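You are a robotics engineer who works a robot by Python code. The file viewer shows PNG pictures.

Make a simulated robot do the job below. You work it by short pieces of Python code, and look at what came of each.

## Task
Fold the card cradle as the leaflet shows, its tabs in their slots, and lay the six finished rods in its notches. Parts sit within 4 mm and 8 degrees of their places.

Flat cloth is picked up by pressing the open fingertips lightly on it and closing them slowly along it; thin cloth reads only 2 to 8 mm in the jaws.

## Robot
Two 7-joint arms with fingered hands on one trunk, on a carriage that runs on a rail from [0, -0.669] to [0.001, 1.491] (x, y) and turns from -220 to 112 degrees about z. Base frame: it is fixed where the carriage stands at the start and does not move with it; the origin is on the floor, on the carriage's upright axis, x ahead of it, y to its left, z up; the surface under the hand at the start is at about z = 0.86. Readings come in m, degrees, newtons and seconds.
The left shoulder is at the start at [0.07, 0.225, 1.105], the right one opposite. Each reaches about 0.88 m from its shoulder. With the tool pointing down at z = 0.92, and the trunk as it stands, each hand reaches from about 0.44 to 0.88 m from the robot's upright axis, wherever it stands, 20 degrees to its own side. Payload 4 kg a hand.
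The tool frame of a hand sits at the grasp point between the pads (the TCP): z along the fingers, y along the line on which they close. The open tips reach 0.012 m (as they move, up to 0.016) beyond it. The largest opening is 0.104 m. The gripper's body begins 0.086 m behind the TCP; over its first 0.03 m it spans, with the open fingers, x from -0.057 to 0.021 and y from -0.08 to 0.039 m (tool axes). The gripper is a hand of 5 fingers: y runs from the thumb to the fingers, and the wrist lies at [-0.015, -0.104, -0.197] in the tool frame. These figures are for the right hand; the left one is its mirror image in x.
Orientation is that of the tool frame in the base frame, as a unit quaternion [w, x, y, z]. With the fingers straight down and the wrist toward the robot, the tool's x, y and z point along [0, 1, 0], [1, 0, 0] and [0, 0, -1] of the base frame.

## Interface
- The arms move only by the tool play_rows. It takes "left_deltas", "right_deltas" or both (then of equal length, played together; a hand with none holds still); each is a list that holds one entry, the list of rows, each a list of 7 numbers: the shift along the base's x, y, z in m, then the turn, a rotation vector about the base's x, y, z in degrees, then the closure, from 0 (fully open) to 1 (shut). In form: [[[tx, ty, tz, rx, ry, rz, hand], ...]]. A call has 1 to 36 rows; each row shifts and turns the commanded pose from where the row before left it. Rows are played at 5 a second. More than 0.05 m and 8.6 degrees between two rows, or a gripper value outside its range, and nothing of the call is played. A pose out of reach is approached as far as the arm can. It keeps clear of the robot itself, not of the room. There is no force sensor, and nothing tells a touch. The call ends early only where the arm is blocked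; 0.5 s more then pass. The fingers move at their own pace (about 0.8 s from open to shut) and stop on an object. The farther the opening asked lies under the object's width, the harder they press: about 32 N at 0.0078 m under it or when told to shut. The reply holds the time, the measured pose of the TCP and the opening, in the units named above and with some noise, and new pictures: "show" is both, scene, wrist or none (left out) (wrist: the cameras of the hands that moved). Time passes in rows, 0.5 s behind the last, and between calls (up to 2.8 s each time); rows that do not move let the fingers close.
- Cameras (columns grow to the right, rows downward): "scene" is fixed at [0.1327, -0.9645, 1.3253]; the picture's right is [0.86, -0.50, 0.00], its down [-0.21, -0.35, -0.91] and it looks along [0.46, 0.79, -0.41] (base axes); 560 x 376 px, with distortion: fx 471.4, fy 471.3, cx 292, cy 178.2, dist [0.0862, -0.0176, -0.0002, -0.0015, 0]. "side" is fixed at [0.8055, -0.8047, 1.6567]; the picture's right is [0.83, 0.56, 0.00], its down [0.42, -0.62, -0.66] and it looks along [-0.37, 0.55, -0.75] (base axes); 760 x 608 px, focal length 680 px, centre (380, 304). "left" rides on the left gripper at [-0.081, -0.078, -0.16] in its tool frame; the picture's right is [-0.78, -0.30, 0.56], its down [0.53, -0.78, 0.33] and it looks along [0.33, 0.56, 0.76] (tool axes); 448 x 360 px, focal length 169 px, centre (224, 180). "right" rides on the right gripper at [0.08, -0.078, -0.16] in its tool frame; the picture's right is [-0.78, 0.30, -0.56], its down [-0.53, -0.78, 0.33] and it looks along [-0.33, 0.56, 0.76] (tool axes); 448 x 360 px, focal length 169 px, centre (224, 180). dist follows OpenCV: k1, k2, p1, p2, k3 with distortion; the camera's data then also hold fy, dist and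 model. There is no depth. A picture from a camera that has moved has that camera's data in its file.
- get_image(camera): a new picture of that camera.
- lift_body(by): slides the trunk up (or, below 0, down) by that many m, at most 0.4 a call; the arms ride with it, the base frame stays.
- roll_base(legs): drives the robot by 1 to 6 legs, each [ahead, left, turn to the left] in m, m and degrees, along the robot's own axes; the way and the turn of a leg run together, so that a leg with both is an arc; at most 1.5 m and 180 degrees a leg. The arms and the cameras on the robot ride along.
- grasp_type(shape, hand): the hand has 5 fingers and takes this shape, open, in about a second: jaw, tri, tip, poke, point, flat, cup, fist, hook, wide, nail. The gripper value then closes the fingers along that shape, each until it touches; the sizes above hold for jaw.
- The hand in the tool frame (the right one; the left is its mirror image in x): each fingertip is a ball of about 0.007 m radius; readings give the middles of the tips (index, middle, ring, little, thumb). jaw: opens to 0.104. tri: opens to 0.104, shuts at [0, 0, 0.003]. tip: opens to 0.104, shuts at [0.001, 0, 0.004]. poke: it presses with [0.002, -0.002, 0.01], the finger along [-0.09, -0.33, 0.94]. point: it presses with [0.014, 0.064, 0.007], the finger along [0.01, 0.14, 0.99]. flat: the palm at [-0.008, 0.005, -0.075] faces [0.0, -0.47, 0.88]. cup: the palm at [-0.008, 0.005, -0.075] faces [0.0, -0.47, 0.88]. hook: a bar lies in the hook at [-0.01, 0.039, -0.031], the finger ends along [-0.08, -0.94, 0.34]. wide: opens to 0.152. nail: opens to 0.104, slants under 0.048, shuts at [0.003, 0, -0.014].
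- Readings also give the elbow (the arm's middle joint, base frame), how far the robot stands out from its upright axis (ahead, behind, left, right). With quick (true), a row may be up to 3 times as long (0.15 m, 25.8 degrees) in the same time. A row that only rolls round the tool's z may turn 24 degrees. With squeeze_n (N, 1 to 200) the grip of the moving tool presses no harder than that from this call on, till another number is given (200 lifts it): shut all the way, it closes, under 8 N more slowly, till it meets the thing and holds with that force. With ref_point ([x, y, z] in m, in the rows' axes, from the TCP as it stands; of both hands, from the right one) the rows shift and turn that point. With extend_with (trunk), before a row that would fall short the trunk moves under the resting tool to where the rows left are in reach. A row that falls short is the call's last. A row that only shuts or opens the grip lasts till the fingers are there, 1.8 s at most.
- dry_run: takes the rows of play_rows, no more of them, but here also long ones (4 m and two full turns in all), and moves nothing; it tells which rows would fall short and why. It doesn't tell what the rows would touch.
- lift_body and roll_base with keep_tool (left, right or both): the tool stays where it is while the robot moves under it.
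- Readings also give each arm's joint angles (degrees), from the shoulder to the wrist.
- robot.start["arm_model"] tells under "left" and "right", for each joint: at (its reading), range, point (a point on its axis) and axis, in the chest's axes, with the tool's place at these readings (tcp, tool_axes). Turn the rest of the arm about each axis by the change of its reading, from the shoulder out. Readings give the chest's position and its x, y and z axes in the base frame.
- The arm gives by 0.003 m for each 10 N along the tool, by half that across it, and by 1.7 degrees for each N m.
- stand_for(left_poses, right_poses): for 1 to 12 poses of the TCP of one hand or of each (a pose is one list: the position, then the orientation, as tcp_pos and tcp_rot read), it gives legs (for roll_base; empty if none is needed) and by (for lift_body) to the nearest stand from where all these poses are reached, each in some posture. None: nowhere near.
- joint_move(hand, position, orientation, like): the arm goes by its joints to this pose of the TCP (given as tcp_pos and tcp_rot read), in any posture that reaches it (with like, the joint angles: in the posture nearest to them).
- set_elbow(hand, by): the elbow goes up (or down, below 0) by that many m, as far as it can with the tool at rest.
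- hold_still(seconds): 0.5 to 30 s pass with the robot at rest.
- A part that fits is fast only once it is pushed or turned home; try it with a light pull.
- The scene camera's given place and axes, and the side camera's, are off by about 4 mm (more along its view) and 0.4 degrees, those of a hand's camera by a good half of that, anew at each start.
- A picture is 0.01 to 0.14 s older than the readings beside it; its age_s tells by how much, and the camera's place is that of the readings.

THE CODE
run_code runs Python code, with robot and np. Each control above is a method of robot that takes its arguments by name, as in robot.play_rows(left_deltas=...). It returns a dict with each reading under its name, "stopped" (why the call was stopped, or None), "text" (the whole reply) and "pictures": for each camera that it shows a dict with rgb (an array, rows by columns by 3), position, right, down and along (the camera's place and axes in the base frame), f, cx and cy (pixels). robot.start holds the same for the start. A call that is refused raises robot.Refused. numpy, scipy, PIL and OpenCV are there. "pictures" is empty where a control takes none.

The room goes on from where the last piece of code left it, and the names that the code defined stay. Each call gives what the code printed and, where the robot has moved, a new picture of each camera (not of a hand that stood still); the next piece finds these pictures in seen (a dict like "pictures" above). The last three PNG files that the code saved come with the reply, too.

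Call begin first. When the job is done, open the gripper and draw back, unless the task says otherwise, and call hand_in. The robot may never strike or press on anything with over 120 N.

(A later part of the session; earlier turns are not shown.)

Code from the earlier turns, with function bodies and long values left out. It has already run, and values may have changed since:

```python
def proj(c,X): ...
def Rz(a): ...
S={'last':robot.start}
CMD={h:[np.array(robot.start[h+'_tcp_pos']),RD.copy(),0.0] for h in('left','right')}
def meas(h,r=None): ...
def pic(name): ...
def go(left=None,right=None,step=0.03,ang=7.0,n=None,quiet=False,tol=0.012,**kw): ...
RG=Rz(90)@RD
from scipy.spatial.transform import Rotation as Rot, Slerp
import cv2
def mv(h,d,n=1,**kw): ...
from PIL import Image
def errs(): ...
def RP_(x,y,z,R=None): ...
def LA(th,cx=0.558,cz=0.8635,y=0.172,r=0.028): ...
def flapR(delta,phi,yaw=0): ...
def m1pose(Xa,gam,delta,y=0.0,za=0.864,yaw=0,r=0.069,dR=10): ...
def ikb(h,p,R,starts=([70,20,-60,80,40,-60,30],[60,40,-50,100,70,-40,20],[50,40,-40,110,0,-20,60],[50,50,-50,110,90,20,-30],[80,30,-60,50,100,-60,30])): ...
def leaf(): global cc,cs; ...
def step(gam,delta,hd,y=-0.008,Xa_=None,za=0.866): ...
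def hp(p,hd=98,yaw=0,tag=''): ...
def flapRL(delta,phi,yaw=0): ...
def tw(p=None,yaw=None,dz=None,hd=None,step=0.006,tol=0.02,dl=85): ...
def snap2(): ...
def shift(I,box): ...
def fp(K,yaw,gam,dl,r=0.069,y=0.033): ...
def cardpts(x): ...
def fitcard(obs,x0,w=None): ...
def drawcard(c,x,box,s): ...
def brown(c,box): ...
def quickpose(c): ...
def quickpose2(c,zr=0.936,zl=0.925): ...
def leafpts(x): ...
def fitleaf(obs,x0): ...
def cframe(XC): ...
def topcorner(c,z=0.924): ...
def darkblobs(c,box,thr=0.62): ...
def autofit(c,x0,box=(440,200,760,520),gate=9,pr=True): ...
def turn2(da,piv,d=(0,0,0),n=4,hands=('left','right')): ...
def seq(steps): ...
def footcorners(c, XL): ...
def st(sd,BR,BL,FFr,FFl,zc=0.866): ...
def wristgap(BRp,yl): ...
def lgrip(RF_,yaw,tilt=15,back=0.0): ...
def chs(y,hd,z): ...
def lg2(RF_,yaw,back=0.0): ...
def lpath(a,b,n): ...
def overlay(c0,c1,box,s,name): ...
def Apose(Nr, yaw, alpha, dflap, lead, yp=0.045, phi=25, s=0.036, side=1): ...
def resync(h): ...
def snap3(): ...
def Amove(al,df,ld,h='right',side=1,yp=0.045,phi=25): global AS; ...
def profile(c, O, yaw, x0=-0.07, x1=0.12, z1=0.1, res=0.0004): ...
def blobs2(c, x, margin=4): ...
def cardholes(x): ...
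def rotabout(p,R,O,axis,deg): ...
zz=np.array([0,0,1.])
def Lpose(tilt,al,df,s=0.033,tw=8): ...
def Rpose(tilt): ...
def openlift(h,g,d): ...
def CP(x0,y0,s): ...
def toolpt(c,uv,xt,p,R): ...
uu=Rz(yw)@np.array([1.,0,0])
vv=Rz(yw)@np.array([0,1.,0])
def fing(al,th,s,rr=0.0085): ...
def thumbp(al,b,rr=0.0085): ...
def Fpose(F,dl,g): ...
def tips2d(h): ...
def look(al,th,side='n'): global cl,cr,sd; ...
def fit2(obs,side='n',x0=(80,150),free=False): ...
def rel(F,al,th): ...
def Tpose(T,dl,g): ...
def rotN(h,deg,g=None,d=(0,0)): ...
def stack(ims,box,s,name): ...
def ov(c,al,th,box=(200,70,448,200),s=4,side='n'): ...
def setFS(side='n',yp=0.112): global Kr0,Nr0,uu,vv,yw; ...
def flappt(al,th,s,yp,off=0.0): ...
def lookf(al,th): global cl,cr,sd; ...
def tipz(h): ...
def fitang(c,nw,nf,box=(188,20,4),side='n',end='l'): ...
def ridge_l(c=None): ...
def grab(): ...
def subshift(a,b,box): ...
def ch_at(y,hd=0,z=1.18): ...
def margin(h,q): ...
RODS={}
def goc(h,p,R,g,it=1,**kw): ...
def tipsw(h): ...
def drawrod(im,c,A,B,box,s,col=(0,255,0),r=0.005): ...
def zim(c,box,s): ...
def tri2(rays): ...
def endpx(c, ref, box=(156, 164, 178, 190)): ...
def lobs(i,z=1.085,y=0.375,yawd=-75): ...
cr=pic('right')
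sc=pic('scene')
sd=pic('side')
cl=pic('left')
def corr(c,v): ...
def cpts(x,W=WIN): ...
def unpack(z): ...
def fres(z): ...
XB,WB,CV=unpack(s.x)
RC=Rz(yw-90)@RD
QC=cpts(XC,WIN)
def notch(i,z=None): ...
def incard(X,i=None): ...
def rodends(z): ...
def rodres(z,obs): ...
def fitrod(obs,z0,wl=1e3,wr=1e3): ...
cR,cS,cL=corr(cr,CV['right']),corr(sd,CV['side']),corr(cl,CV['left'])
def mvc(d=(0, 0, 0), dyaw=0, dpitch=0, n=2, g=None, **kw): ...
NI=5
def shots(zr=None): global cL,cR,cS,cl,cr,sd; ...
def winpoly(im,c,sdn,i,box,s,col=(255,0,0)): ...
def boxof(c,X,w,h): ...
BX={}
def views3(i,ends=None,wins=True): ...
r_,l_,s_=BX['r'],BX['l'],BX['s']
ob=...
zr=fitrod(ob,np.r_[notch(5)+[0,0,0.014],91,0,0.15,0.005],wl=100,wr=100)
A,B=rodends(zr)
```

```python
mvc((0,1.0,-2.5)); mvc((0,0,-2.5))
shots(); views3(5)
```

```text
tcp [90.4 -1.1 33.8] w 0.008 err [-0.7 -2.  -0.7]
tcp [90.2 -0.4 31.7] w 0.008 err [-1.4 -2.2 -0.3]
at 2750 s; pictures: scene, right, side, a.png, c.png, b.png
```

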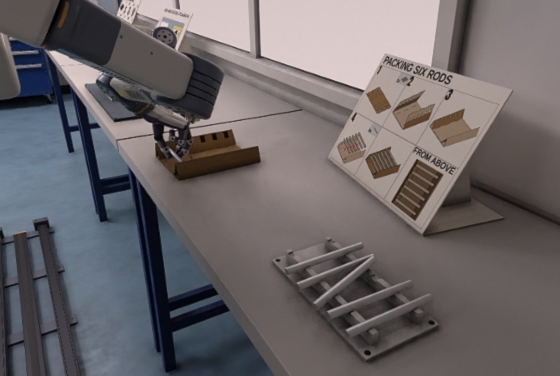

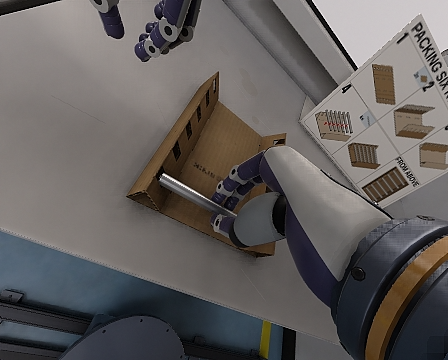

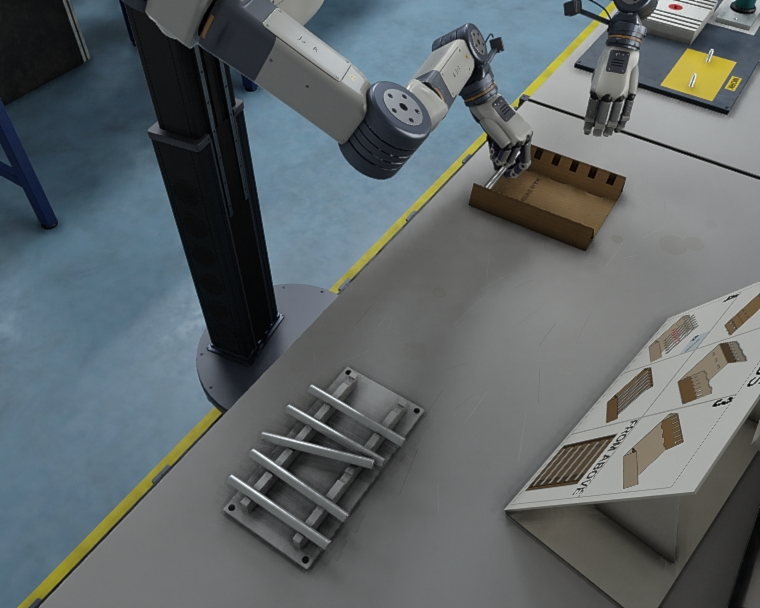

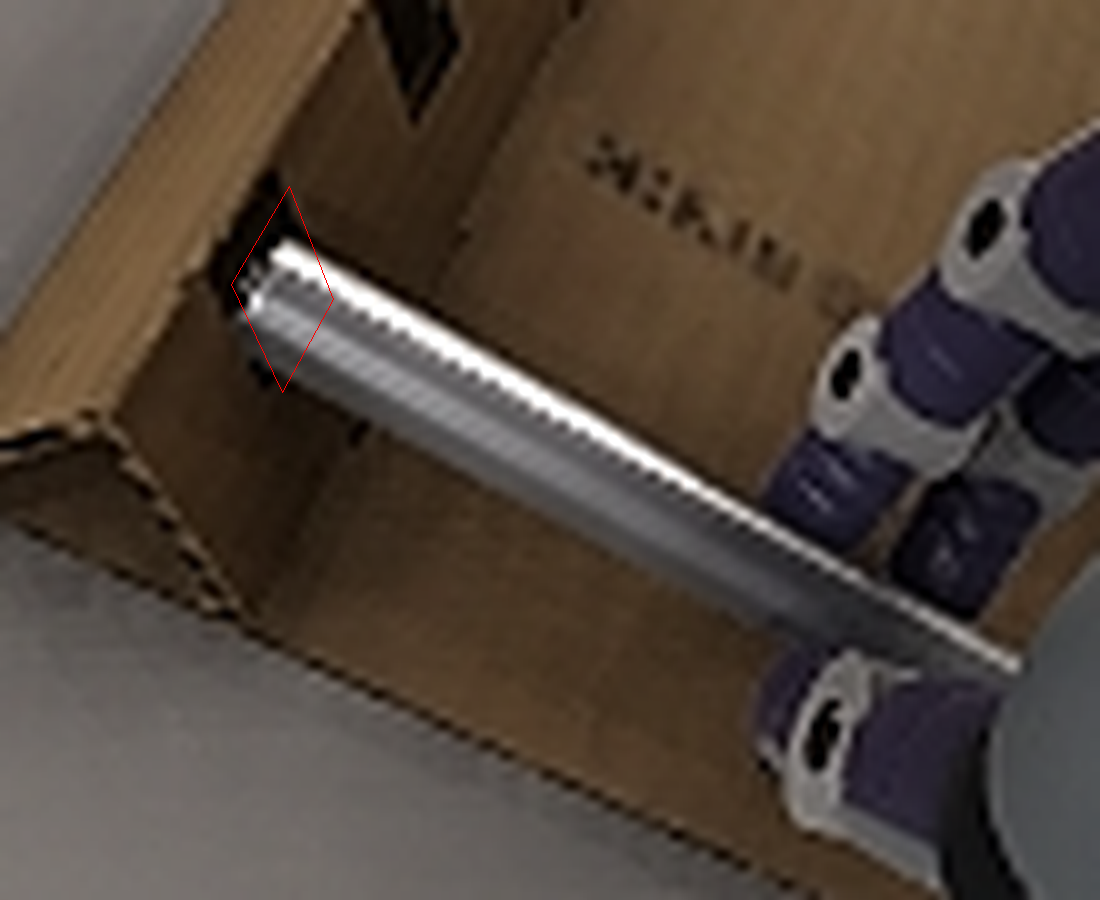

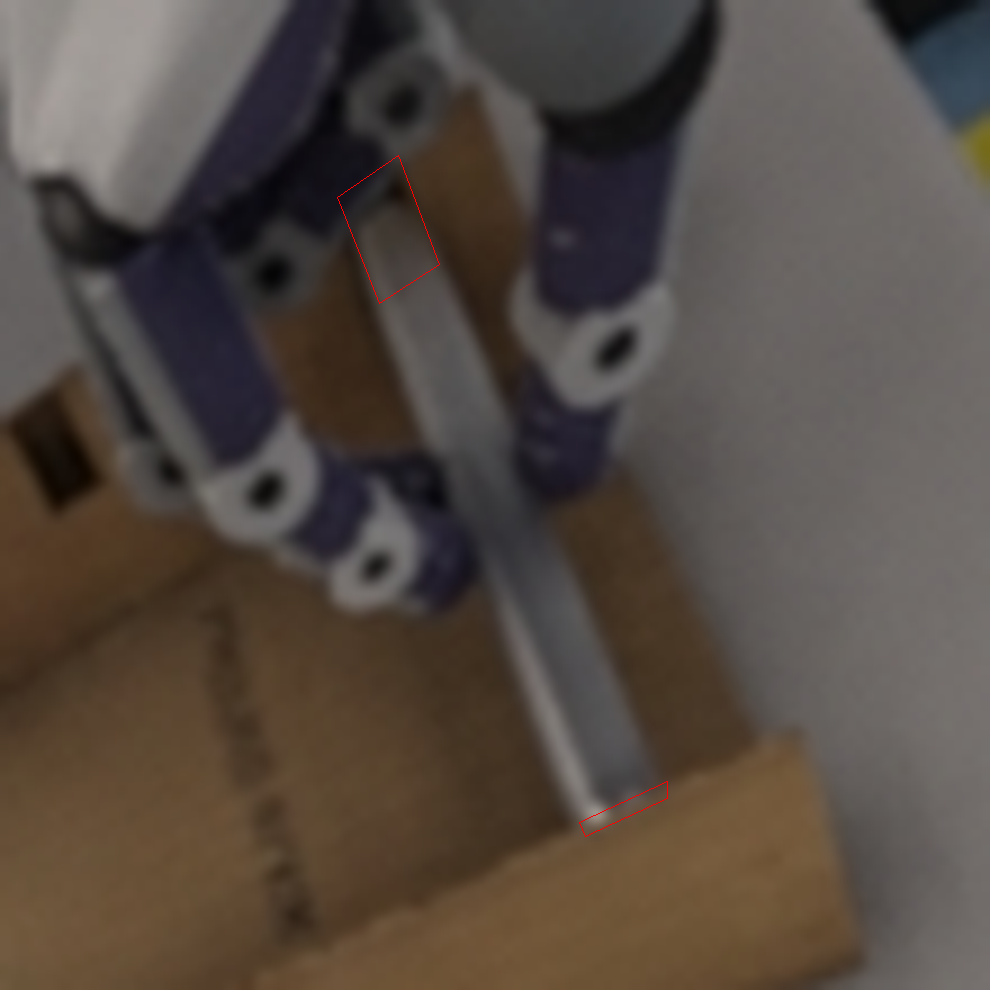

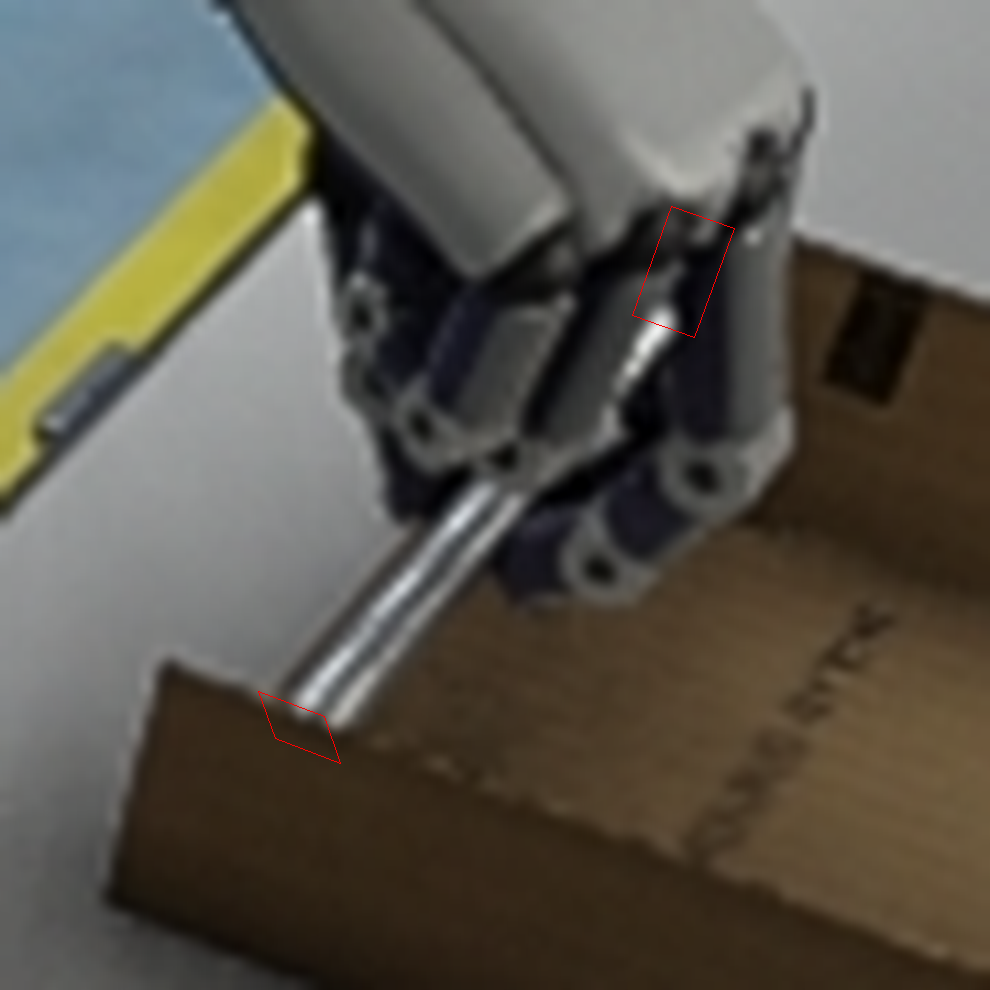

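```python
mvc((0,0,0),g=0.8,n=1); mvc((0,0,0),n=3); print(S['last']['right_fingertips'])
mvc((0,0,15),n=3); mvc((0,0,35),n=3)
shots(); views3(5)
```

```text
tcp [90.2 -0.4 31.7] w 0.02 err [-1.4 -2.2 -0.3]
tcp [90.2 -0.4 31.7] w 0.02 err [-1.4 -2.2 -0.3]
[[0.0092, 0.0182, 0.0045], [-0.0092, 0.0169, 0.0034], [-0.0249, -0.0067, -0.0543], [-0.0364, -0.0081, -0.0619], [0.0002, -0.0184, 0.0035]]
tcp [92.4 -0.6 46.9] w 0.02 err [-1.2 -0.  -0.1]
tcp [90.4  0.5 81.5] w 0.02 err [-2.3 -2.  -0.5]
at 2754 s; pictures: scene, right, side, a.png, c.png, b.png
```

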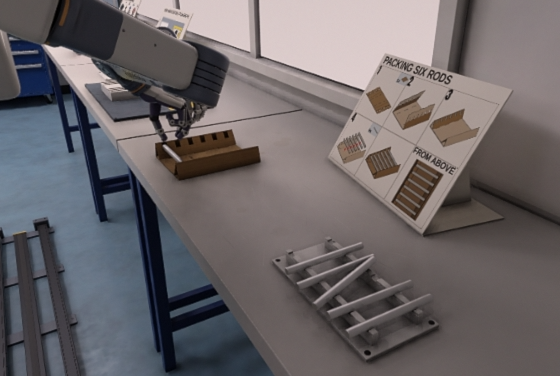

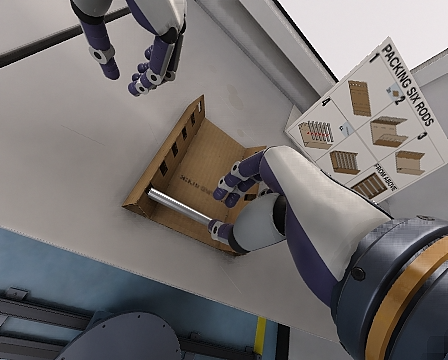

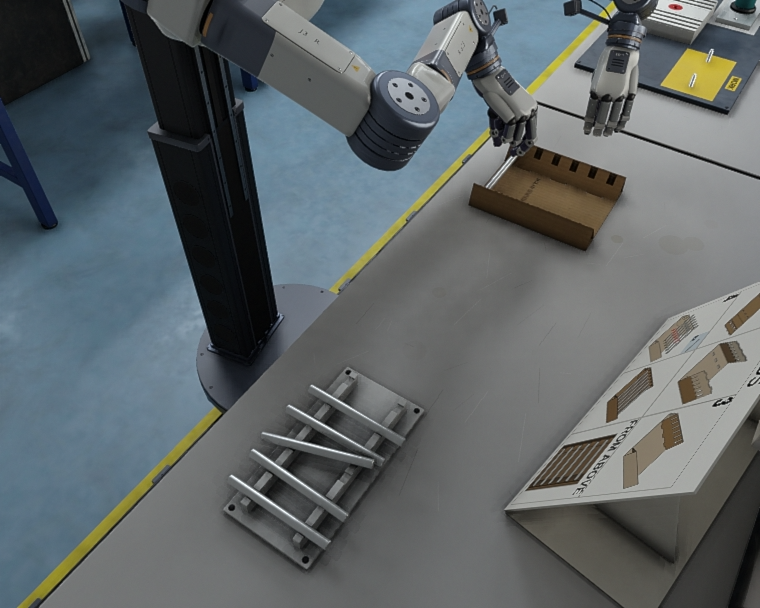

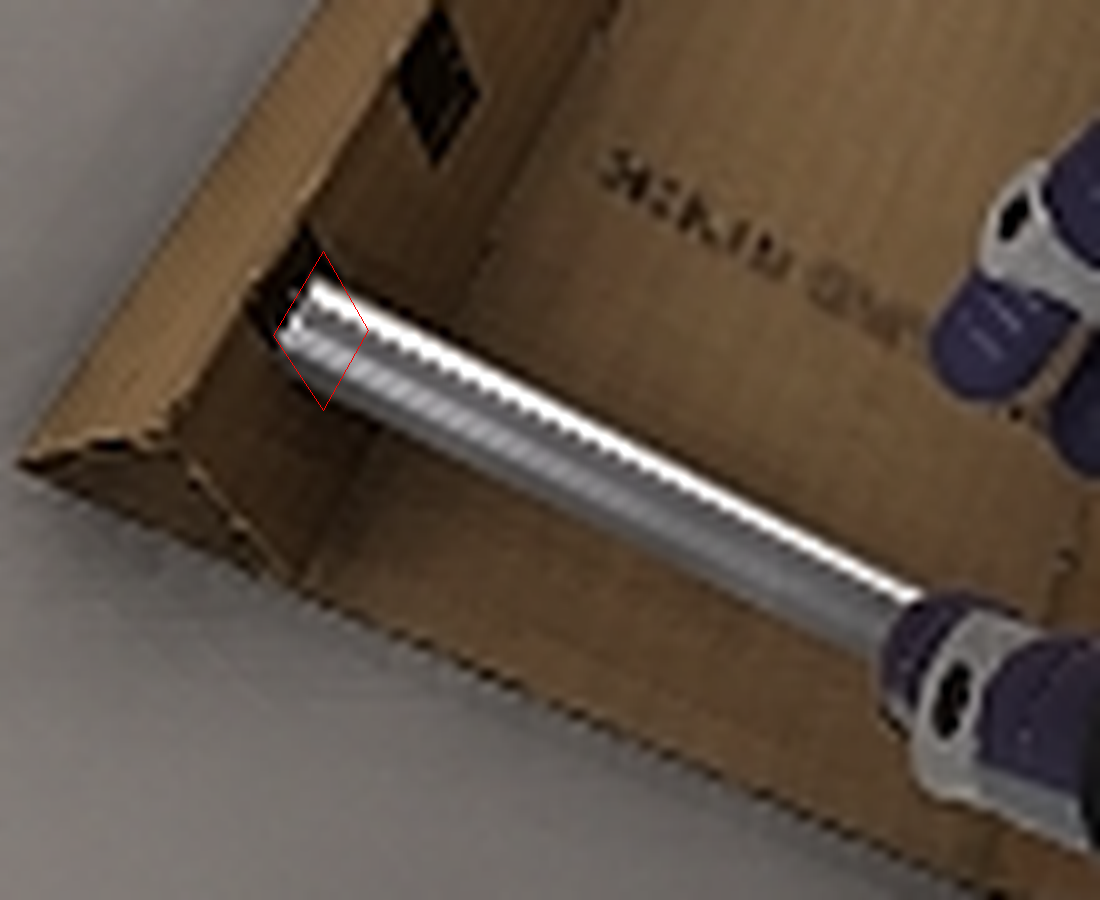

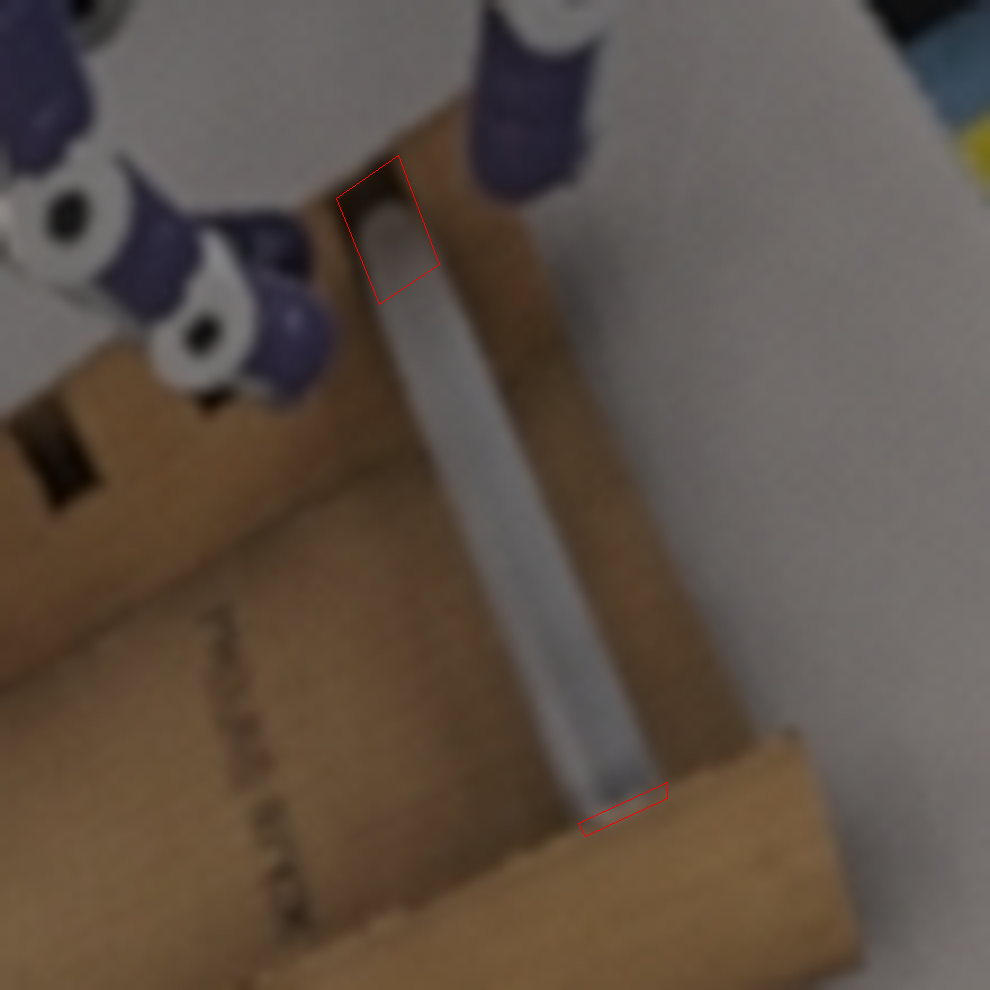

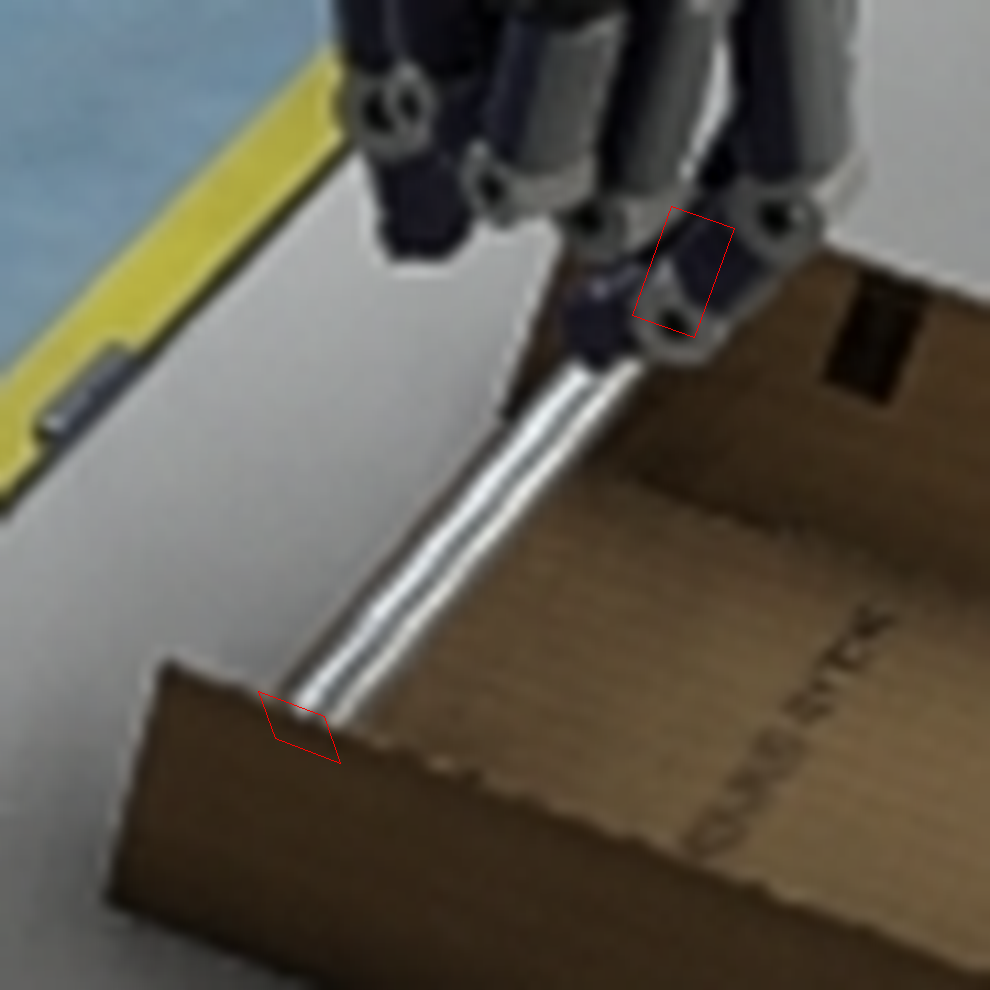

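```python
def torack(c,R=RG,g=0.8):
    c=np.array(c,float)
    p=CMD['right'][0]
    if p[1]>-0.05:
        go(right=((p[0],p[1],max(p[2],0.95)),CMD['right'][1],g),quiet=True)
        go(right=((0.53,-0.08,0.96),RC,g),quiet=True,step=0.04)
    go(right=((c[0],c[1],0.955),R,g),quiet=True,step=0.035,ang=6)
    goc('right',(c[0],c[1],c[2]+0.026),R,g)
def down(c,R=RG,g=0.8,k=None):
    global cr,sc
    goc('right',np.array(c)+[0,0,0.0028],R,g,step=0.01)
    print(tipsw('right')[[0,1,4]])
    cr=pic('right'); sc=pic('scene')
    box=(140,140,320,300); im=zim(cr,box,6)
    if k: drawrod(im,corr(cr,CV['right']),*RODS[k],box,6,r=0.0055)
    Image.fromarray(im).save('a.png')
    b=boxof(sc,np.array(c)+[0,0,0.015],130,110); Image.fromarray(zim(sc,b,8)).save('c.png')
C2=(0.510,-0.421,0.888)
torack(C2); down(C2,k=2)
```

```text
at [ 0.511  -0.4196  0.9129] err [ 1.   1.4 -1.1] rot err [-0.  -0.1 -0.2] w 0.02
at [ 0.511  -0.42    0.8907] err [ 1.   1.  -0.1] rot err [-0.  -0.1 -0.2] w 0.02
[[ 0.5019 -0.4018  0.8862]
 [ 0.5203 -0.4031  0.8873]
 [ 0.5107 -0.4384  0.8872]]
at 2763 s; pictures: scene, right, side, a.png, c.png
```

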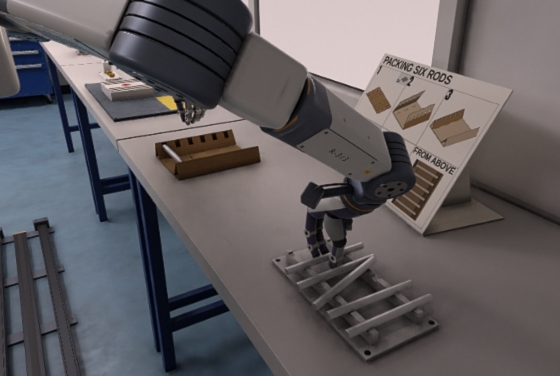

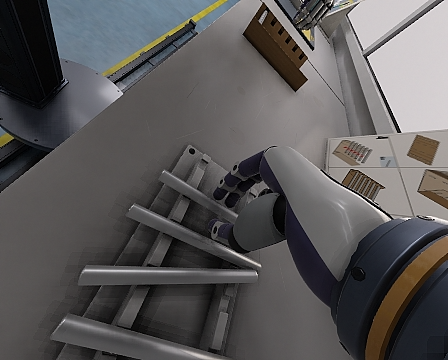

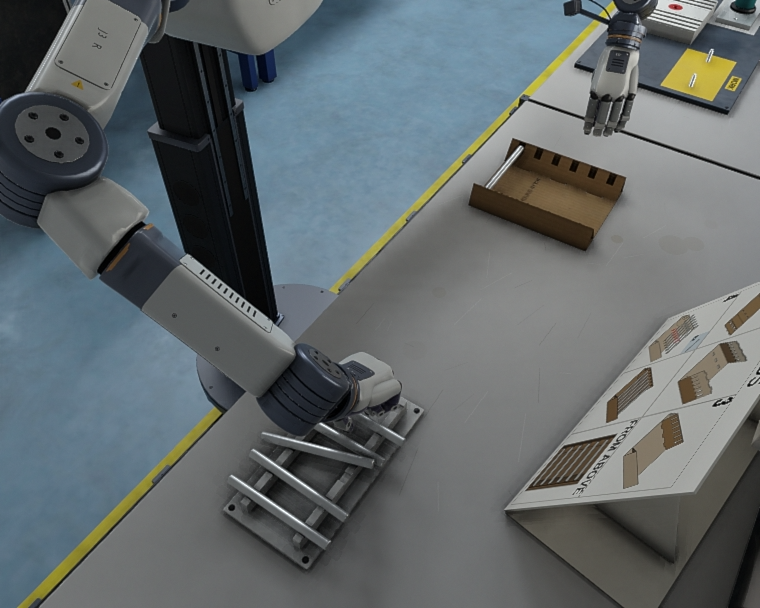

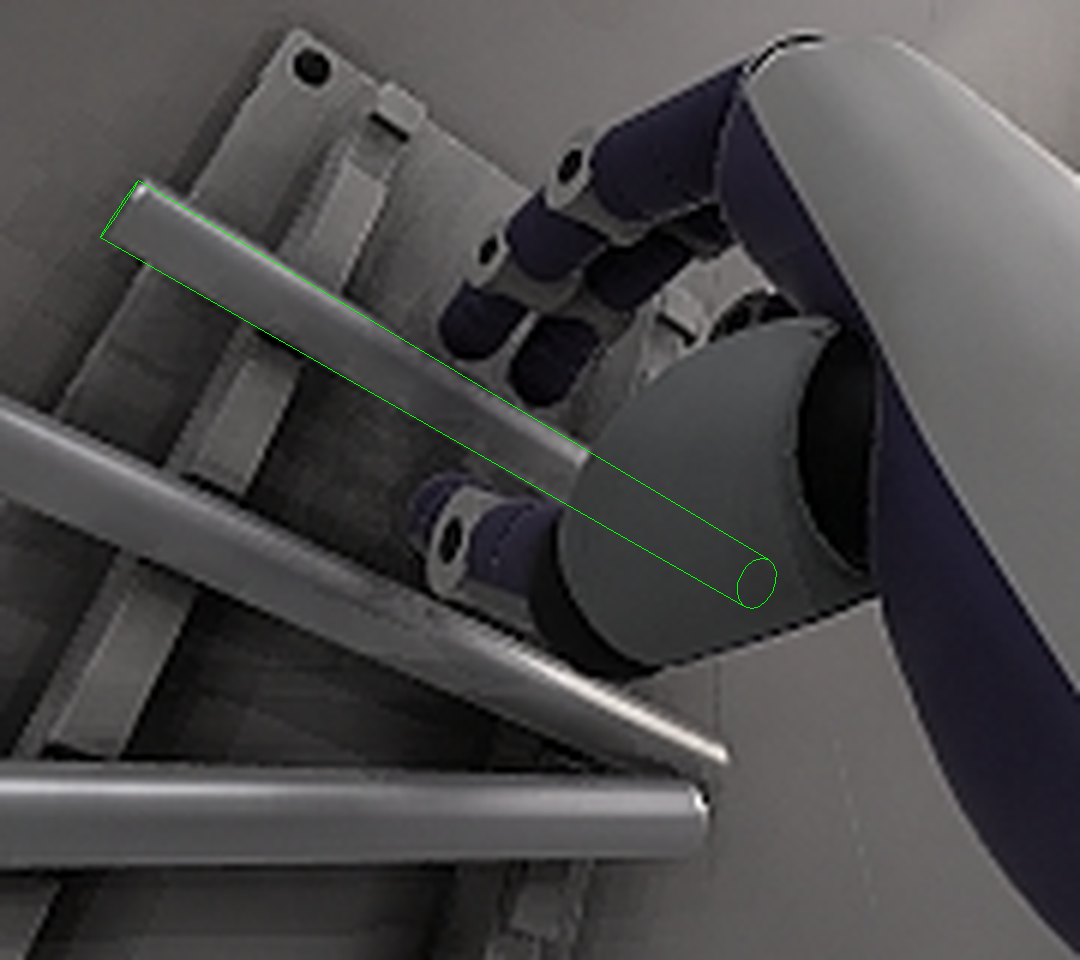

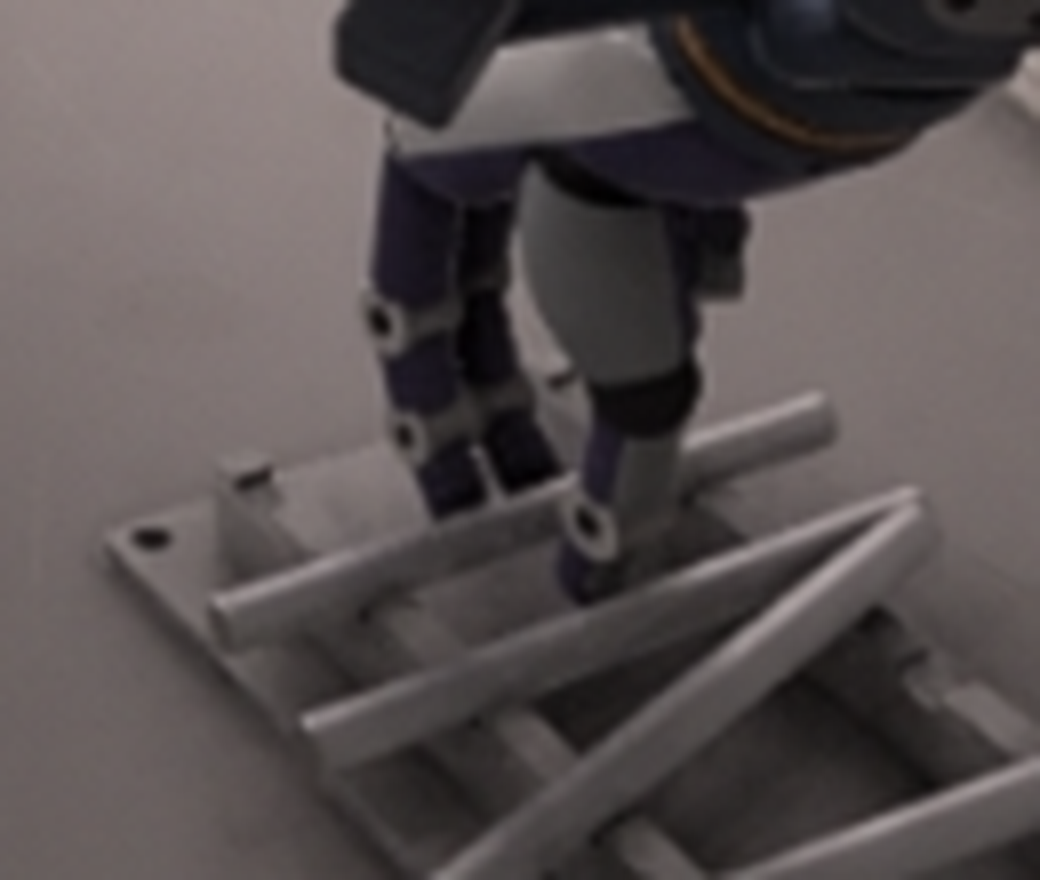

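```python
def grip(d=(0,0,0)):
    global cr,sc
    if np.any(d): mv('right',d,n=1)
    p,R,g=CMD['right']
    r=go(right=(p,R,1.0),n=1,quiet=True,squeeze_n=6); r=go(right=(p,R,1.0),n=4,quiet=True)
    print(r['right_gripper_width'],[r['right_fingertips'][i] for i in (0,1,4)],errs())
    c0=pic('right')
    mv('right',[0,0,0.016],n=4); r=S['last']; print(r['right_gripper_width'],[r['right_fingertips'][i] for i in (0,1,4)],errs())
    cr=pic('right'); sc=pic('scene')
    stack([c0['rgb'],cr['rgb']],(150,150,290,250),6,'a.png')
    b=boxof(sc,meas('right')[0],130,110); Image.fromarray(zim(sc,b,8)).save('c.png')
grip((-0.0012,-0.0008,0))
```

```text
0.0073 [[0.0086, 0.0112, 0.0049], [-0.0076, 0.0111, 0.0043], [0.0, -0.0116, 0.0029]] [array([-0.5, -0.5,  1.1]), array([-0.1,  0.6, -0.1])]
0.0076 [[0.0094, 0.0103, 0.0051], [-0.0076, 0.0111, 0.0043], [0.0, -0.0116, 0.0029]] [array([-0.5, -0.9,  1.1]), array([-2.2,  0.1, -0.2])]
at 2767 s; pictures: scene, right, side, a.png, c.png
```

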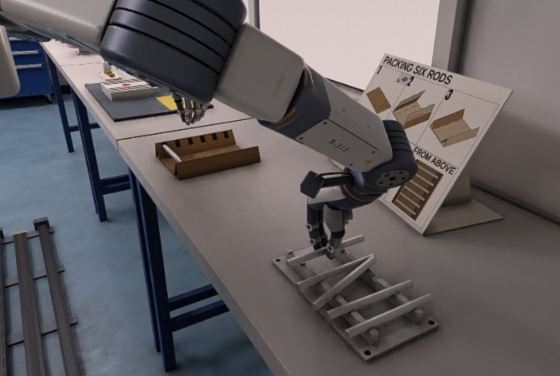

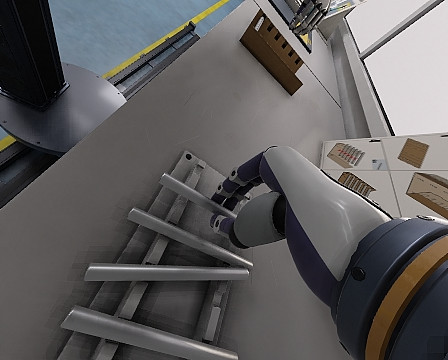

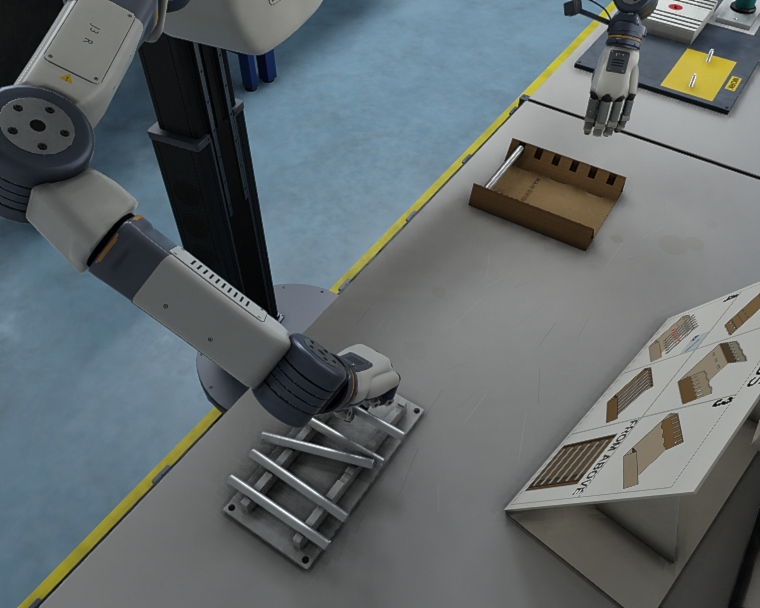

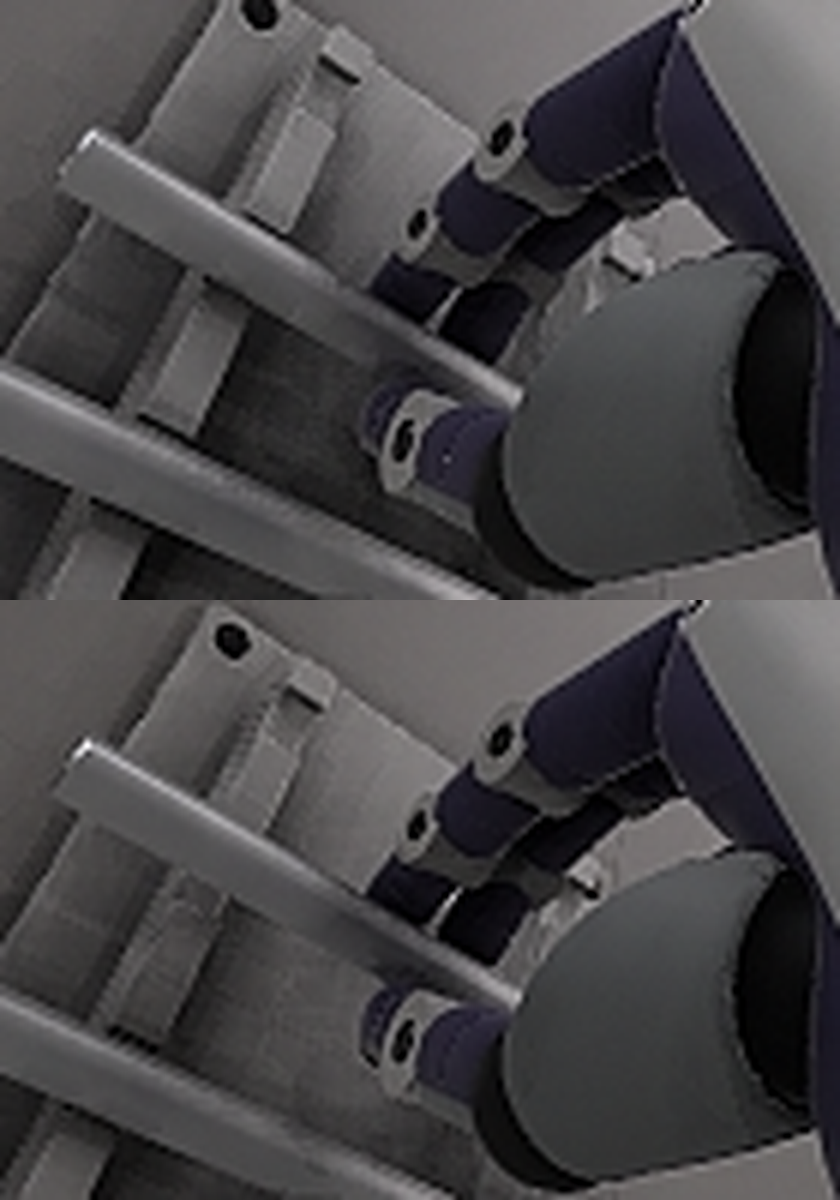

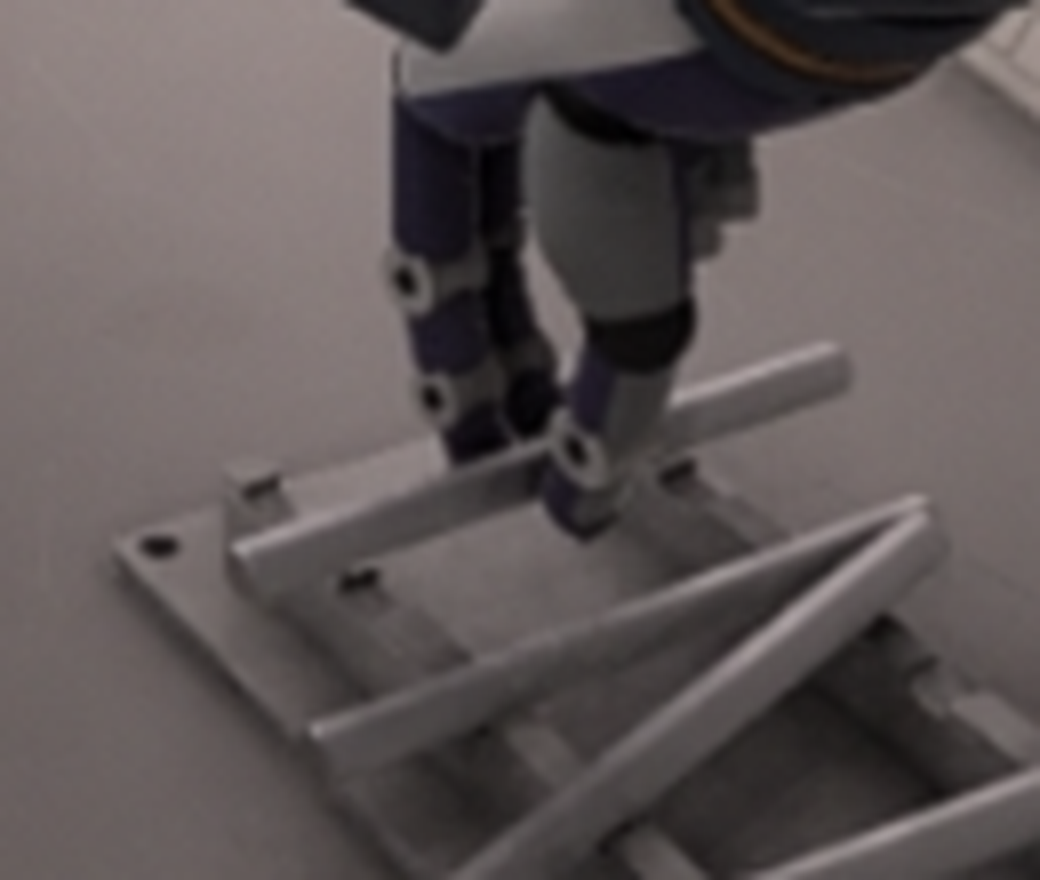

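```python
def ideal(i,dz):
    c=notch(i); c=c.copy(); c[2]=QC['Nr'][2]+dz/1000
    return c+uu*0.075,c-uu*0.075
def tocradle(i,dyaw=-1.5,h=49):
    global NI
    NI=i
    p=CMD['right'][0]
    go(right=((p[0],p[1],0.955),CMD['right'][1],1.0),quiet=True,step=0.012)
    R=Rz(dyaw)@RC
    go(right=((0.53,-0.08,0.96),R,1.0),left=lobs(i),step=0.025,ang=4,quiet=True)
    c=notch(i); c[2]=QC['Nr'][2]+0.08
    goc('right',c,R,1.0,step=0.02)
    c[2]=QC['Nr'][2]+h/1000
    goc('right',c+uu*0.0005,R,1.0,step=0.01)
    shots(); views3(i,ideal(i,h-2))
tocradle(4)
```

```text
at [0.4694 0.1526 0.9452] err [ 1.1 -1.1  2.2] rot err [ 0.2 -0.   0.3] w 0.007
at [0.4698 0.1564 0.913 ] err [1.6 2.2 1. ] rot err [ 0.2 -0.   0.1] w 0.007
at 2779 s; pictures: scene, right, left, side, a.png, c.png, b.png
```

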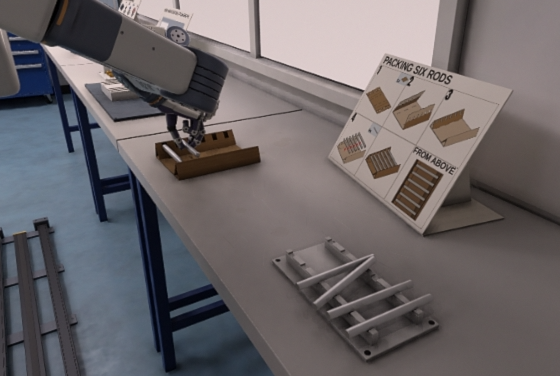

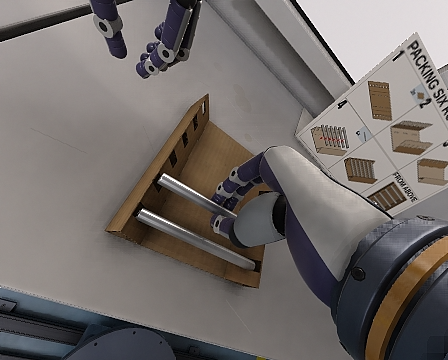

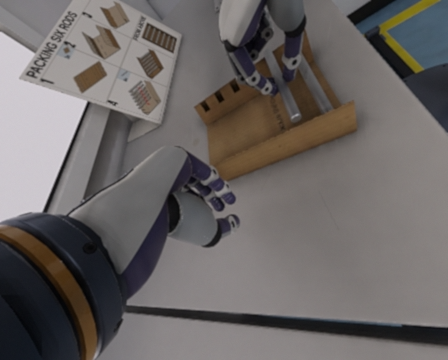

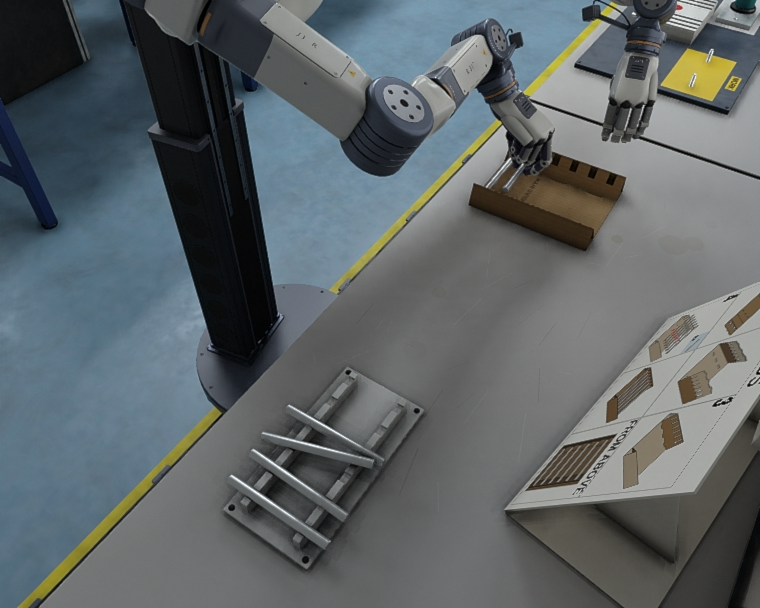

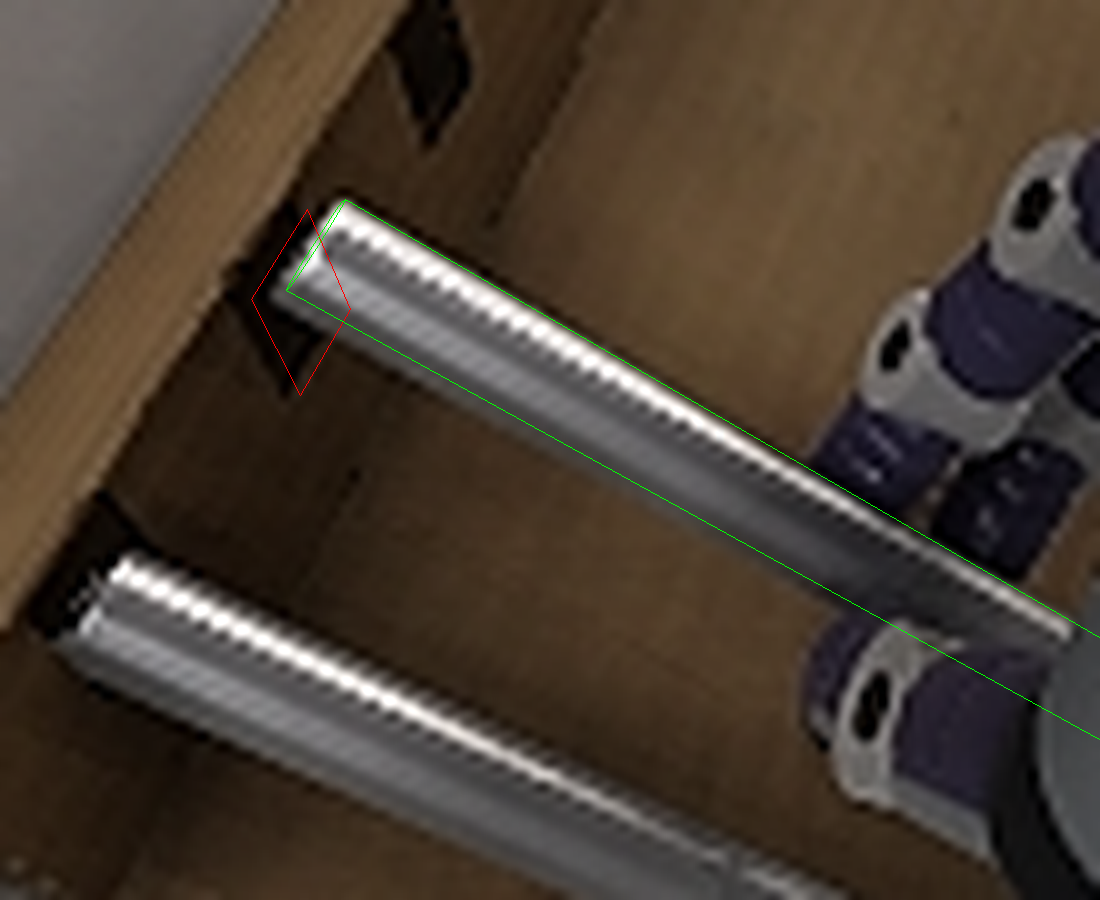

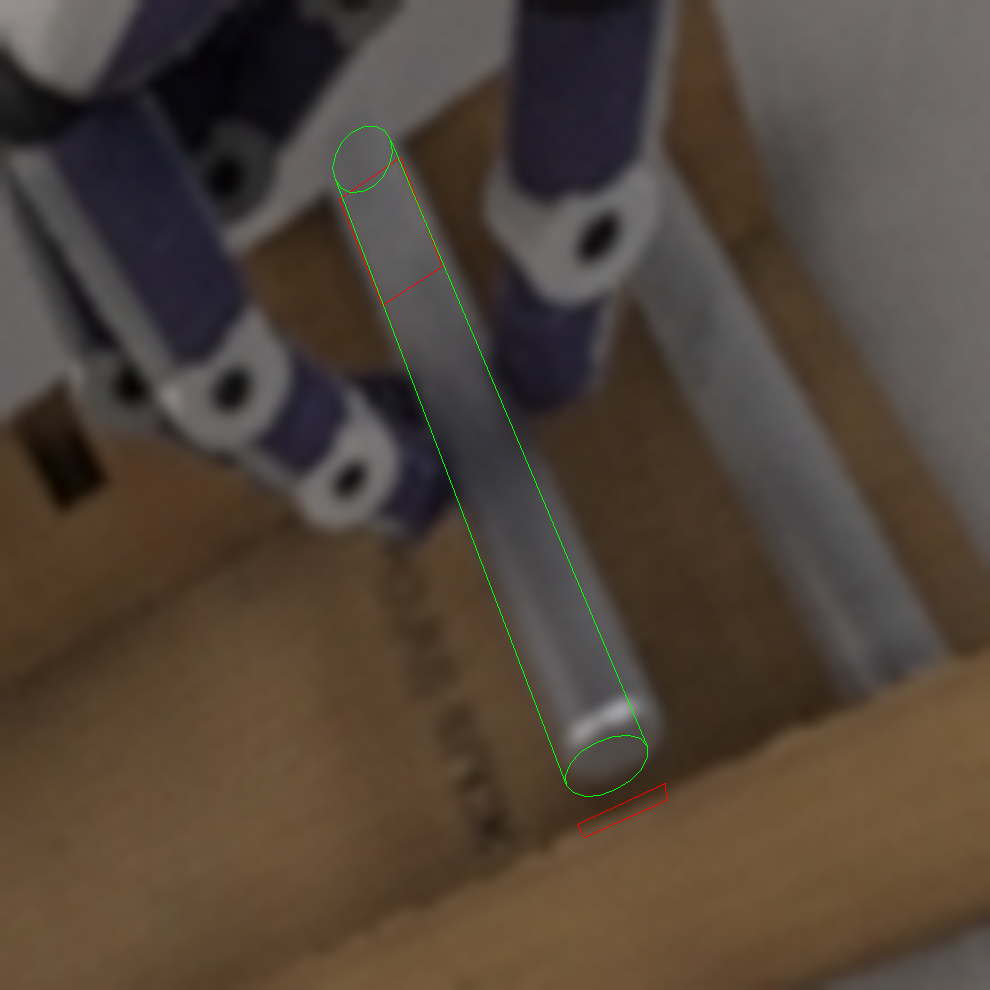

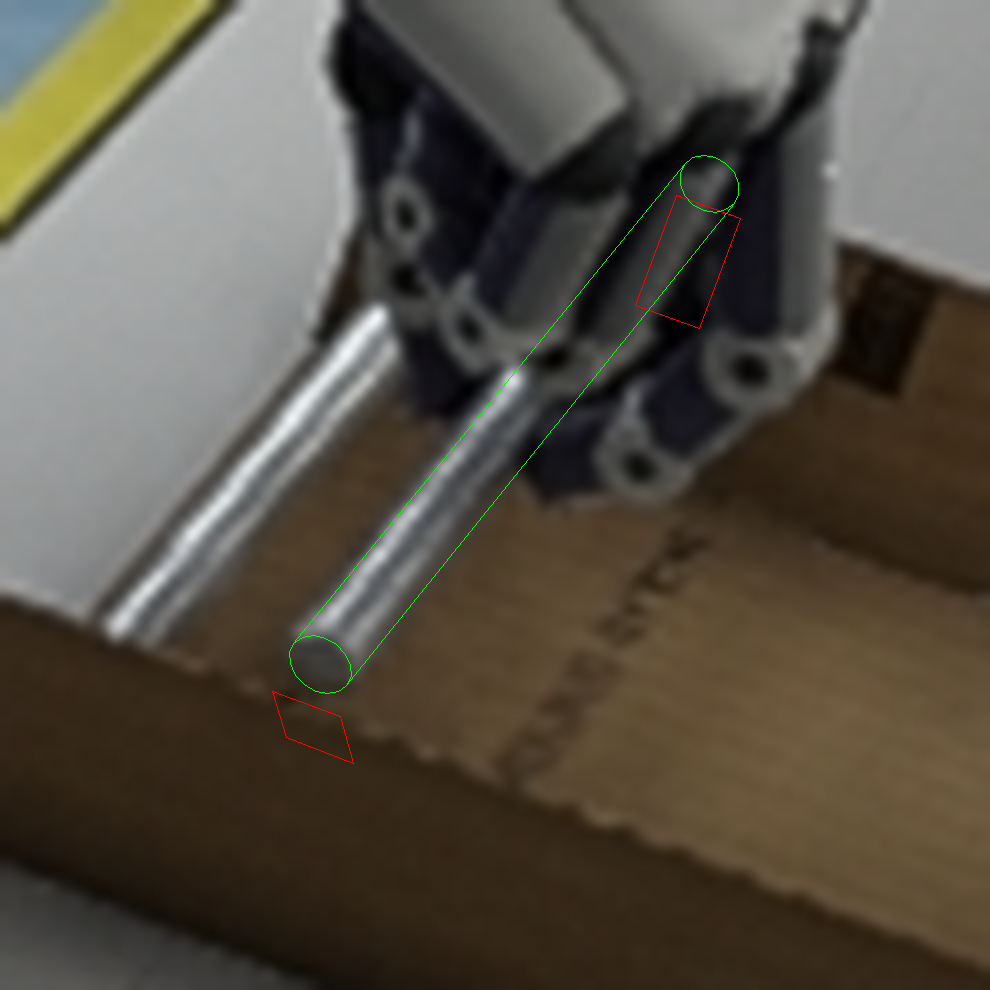

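```python
def quickfit(i,rA,rE,sB,sC,lA,lE,rshift=(0,0),lshift=(0,0),h=47):
    r_=lambda u,v:BX['r'](u-rshift[0],v-rshift[1]); l_=lambda u,v:BX['l'](u-lshift[0],v-lshift[1]); s_=BX['s']
    ob=[(cR,'A',r_(*rA),1)]+[(cR,'e',r_(*e),1) for e in rE]+[(cS,'B',s_(*sB),1),(cS,'c',s_(*sC),1),(cL,'A',l_(*lA),1)]+[(cL,'e',l_(*e),1) for e in lE]
    c=notch(i); c[2]=QC['Nr'][2]+h/1000
    z=fitrod(ob,np.r_[c,91,0,0.1495,0.0058],wl=400,wr=100)
    A,B=rodends(z); a,b=incard(A,i),incard(B,i); print('far',a,'near',b,'tcp',incard(meas('right')[0],i))
    print('suggest du %.1f dv %.1f dyaw %.1f dpitch %.1f'%(90.3-(a[0]+b[0])/2,-(a[1]+b[1])/2,-np.degrees((a[1]-b[1])/150),-np.degrees((a[2]-b[2])/150)))
    return z
zr=quickfit(4,(303,250),[(350,203),(810,468),(1060,617),(300,322),(820,607)],(321,660),(520,415),(611,738),[(335,205),(408,150),(395,350),(480,320),(478,570),(565,510)],rshift=(-9,-1),lshift=(0,0))
```

```text
rod [0.4672 0.1541 0.9108] [92.1  1.5] [0.1486 0.0064] res [ 0.4 -0.  -0.3 -0.1 -0.4  0.   0.1 -0.   0.4 -0.6  0.5  0.7  0.3  0.4
  0.2 -0.1  0.6 -0.3]
far [165.2   2.   49.8] near [16.7  0.1 45.9] tcp [93.2 -1.6 50. ]
suggest du -0.6 dv -1.1 dyaw -0.7 dpitch -1.5
at 2779 s; pictures: none, as the robot has not moved
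```

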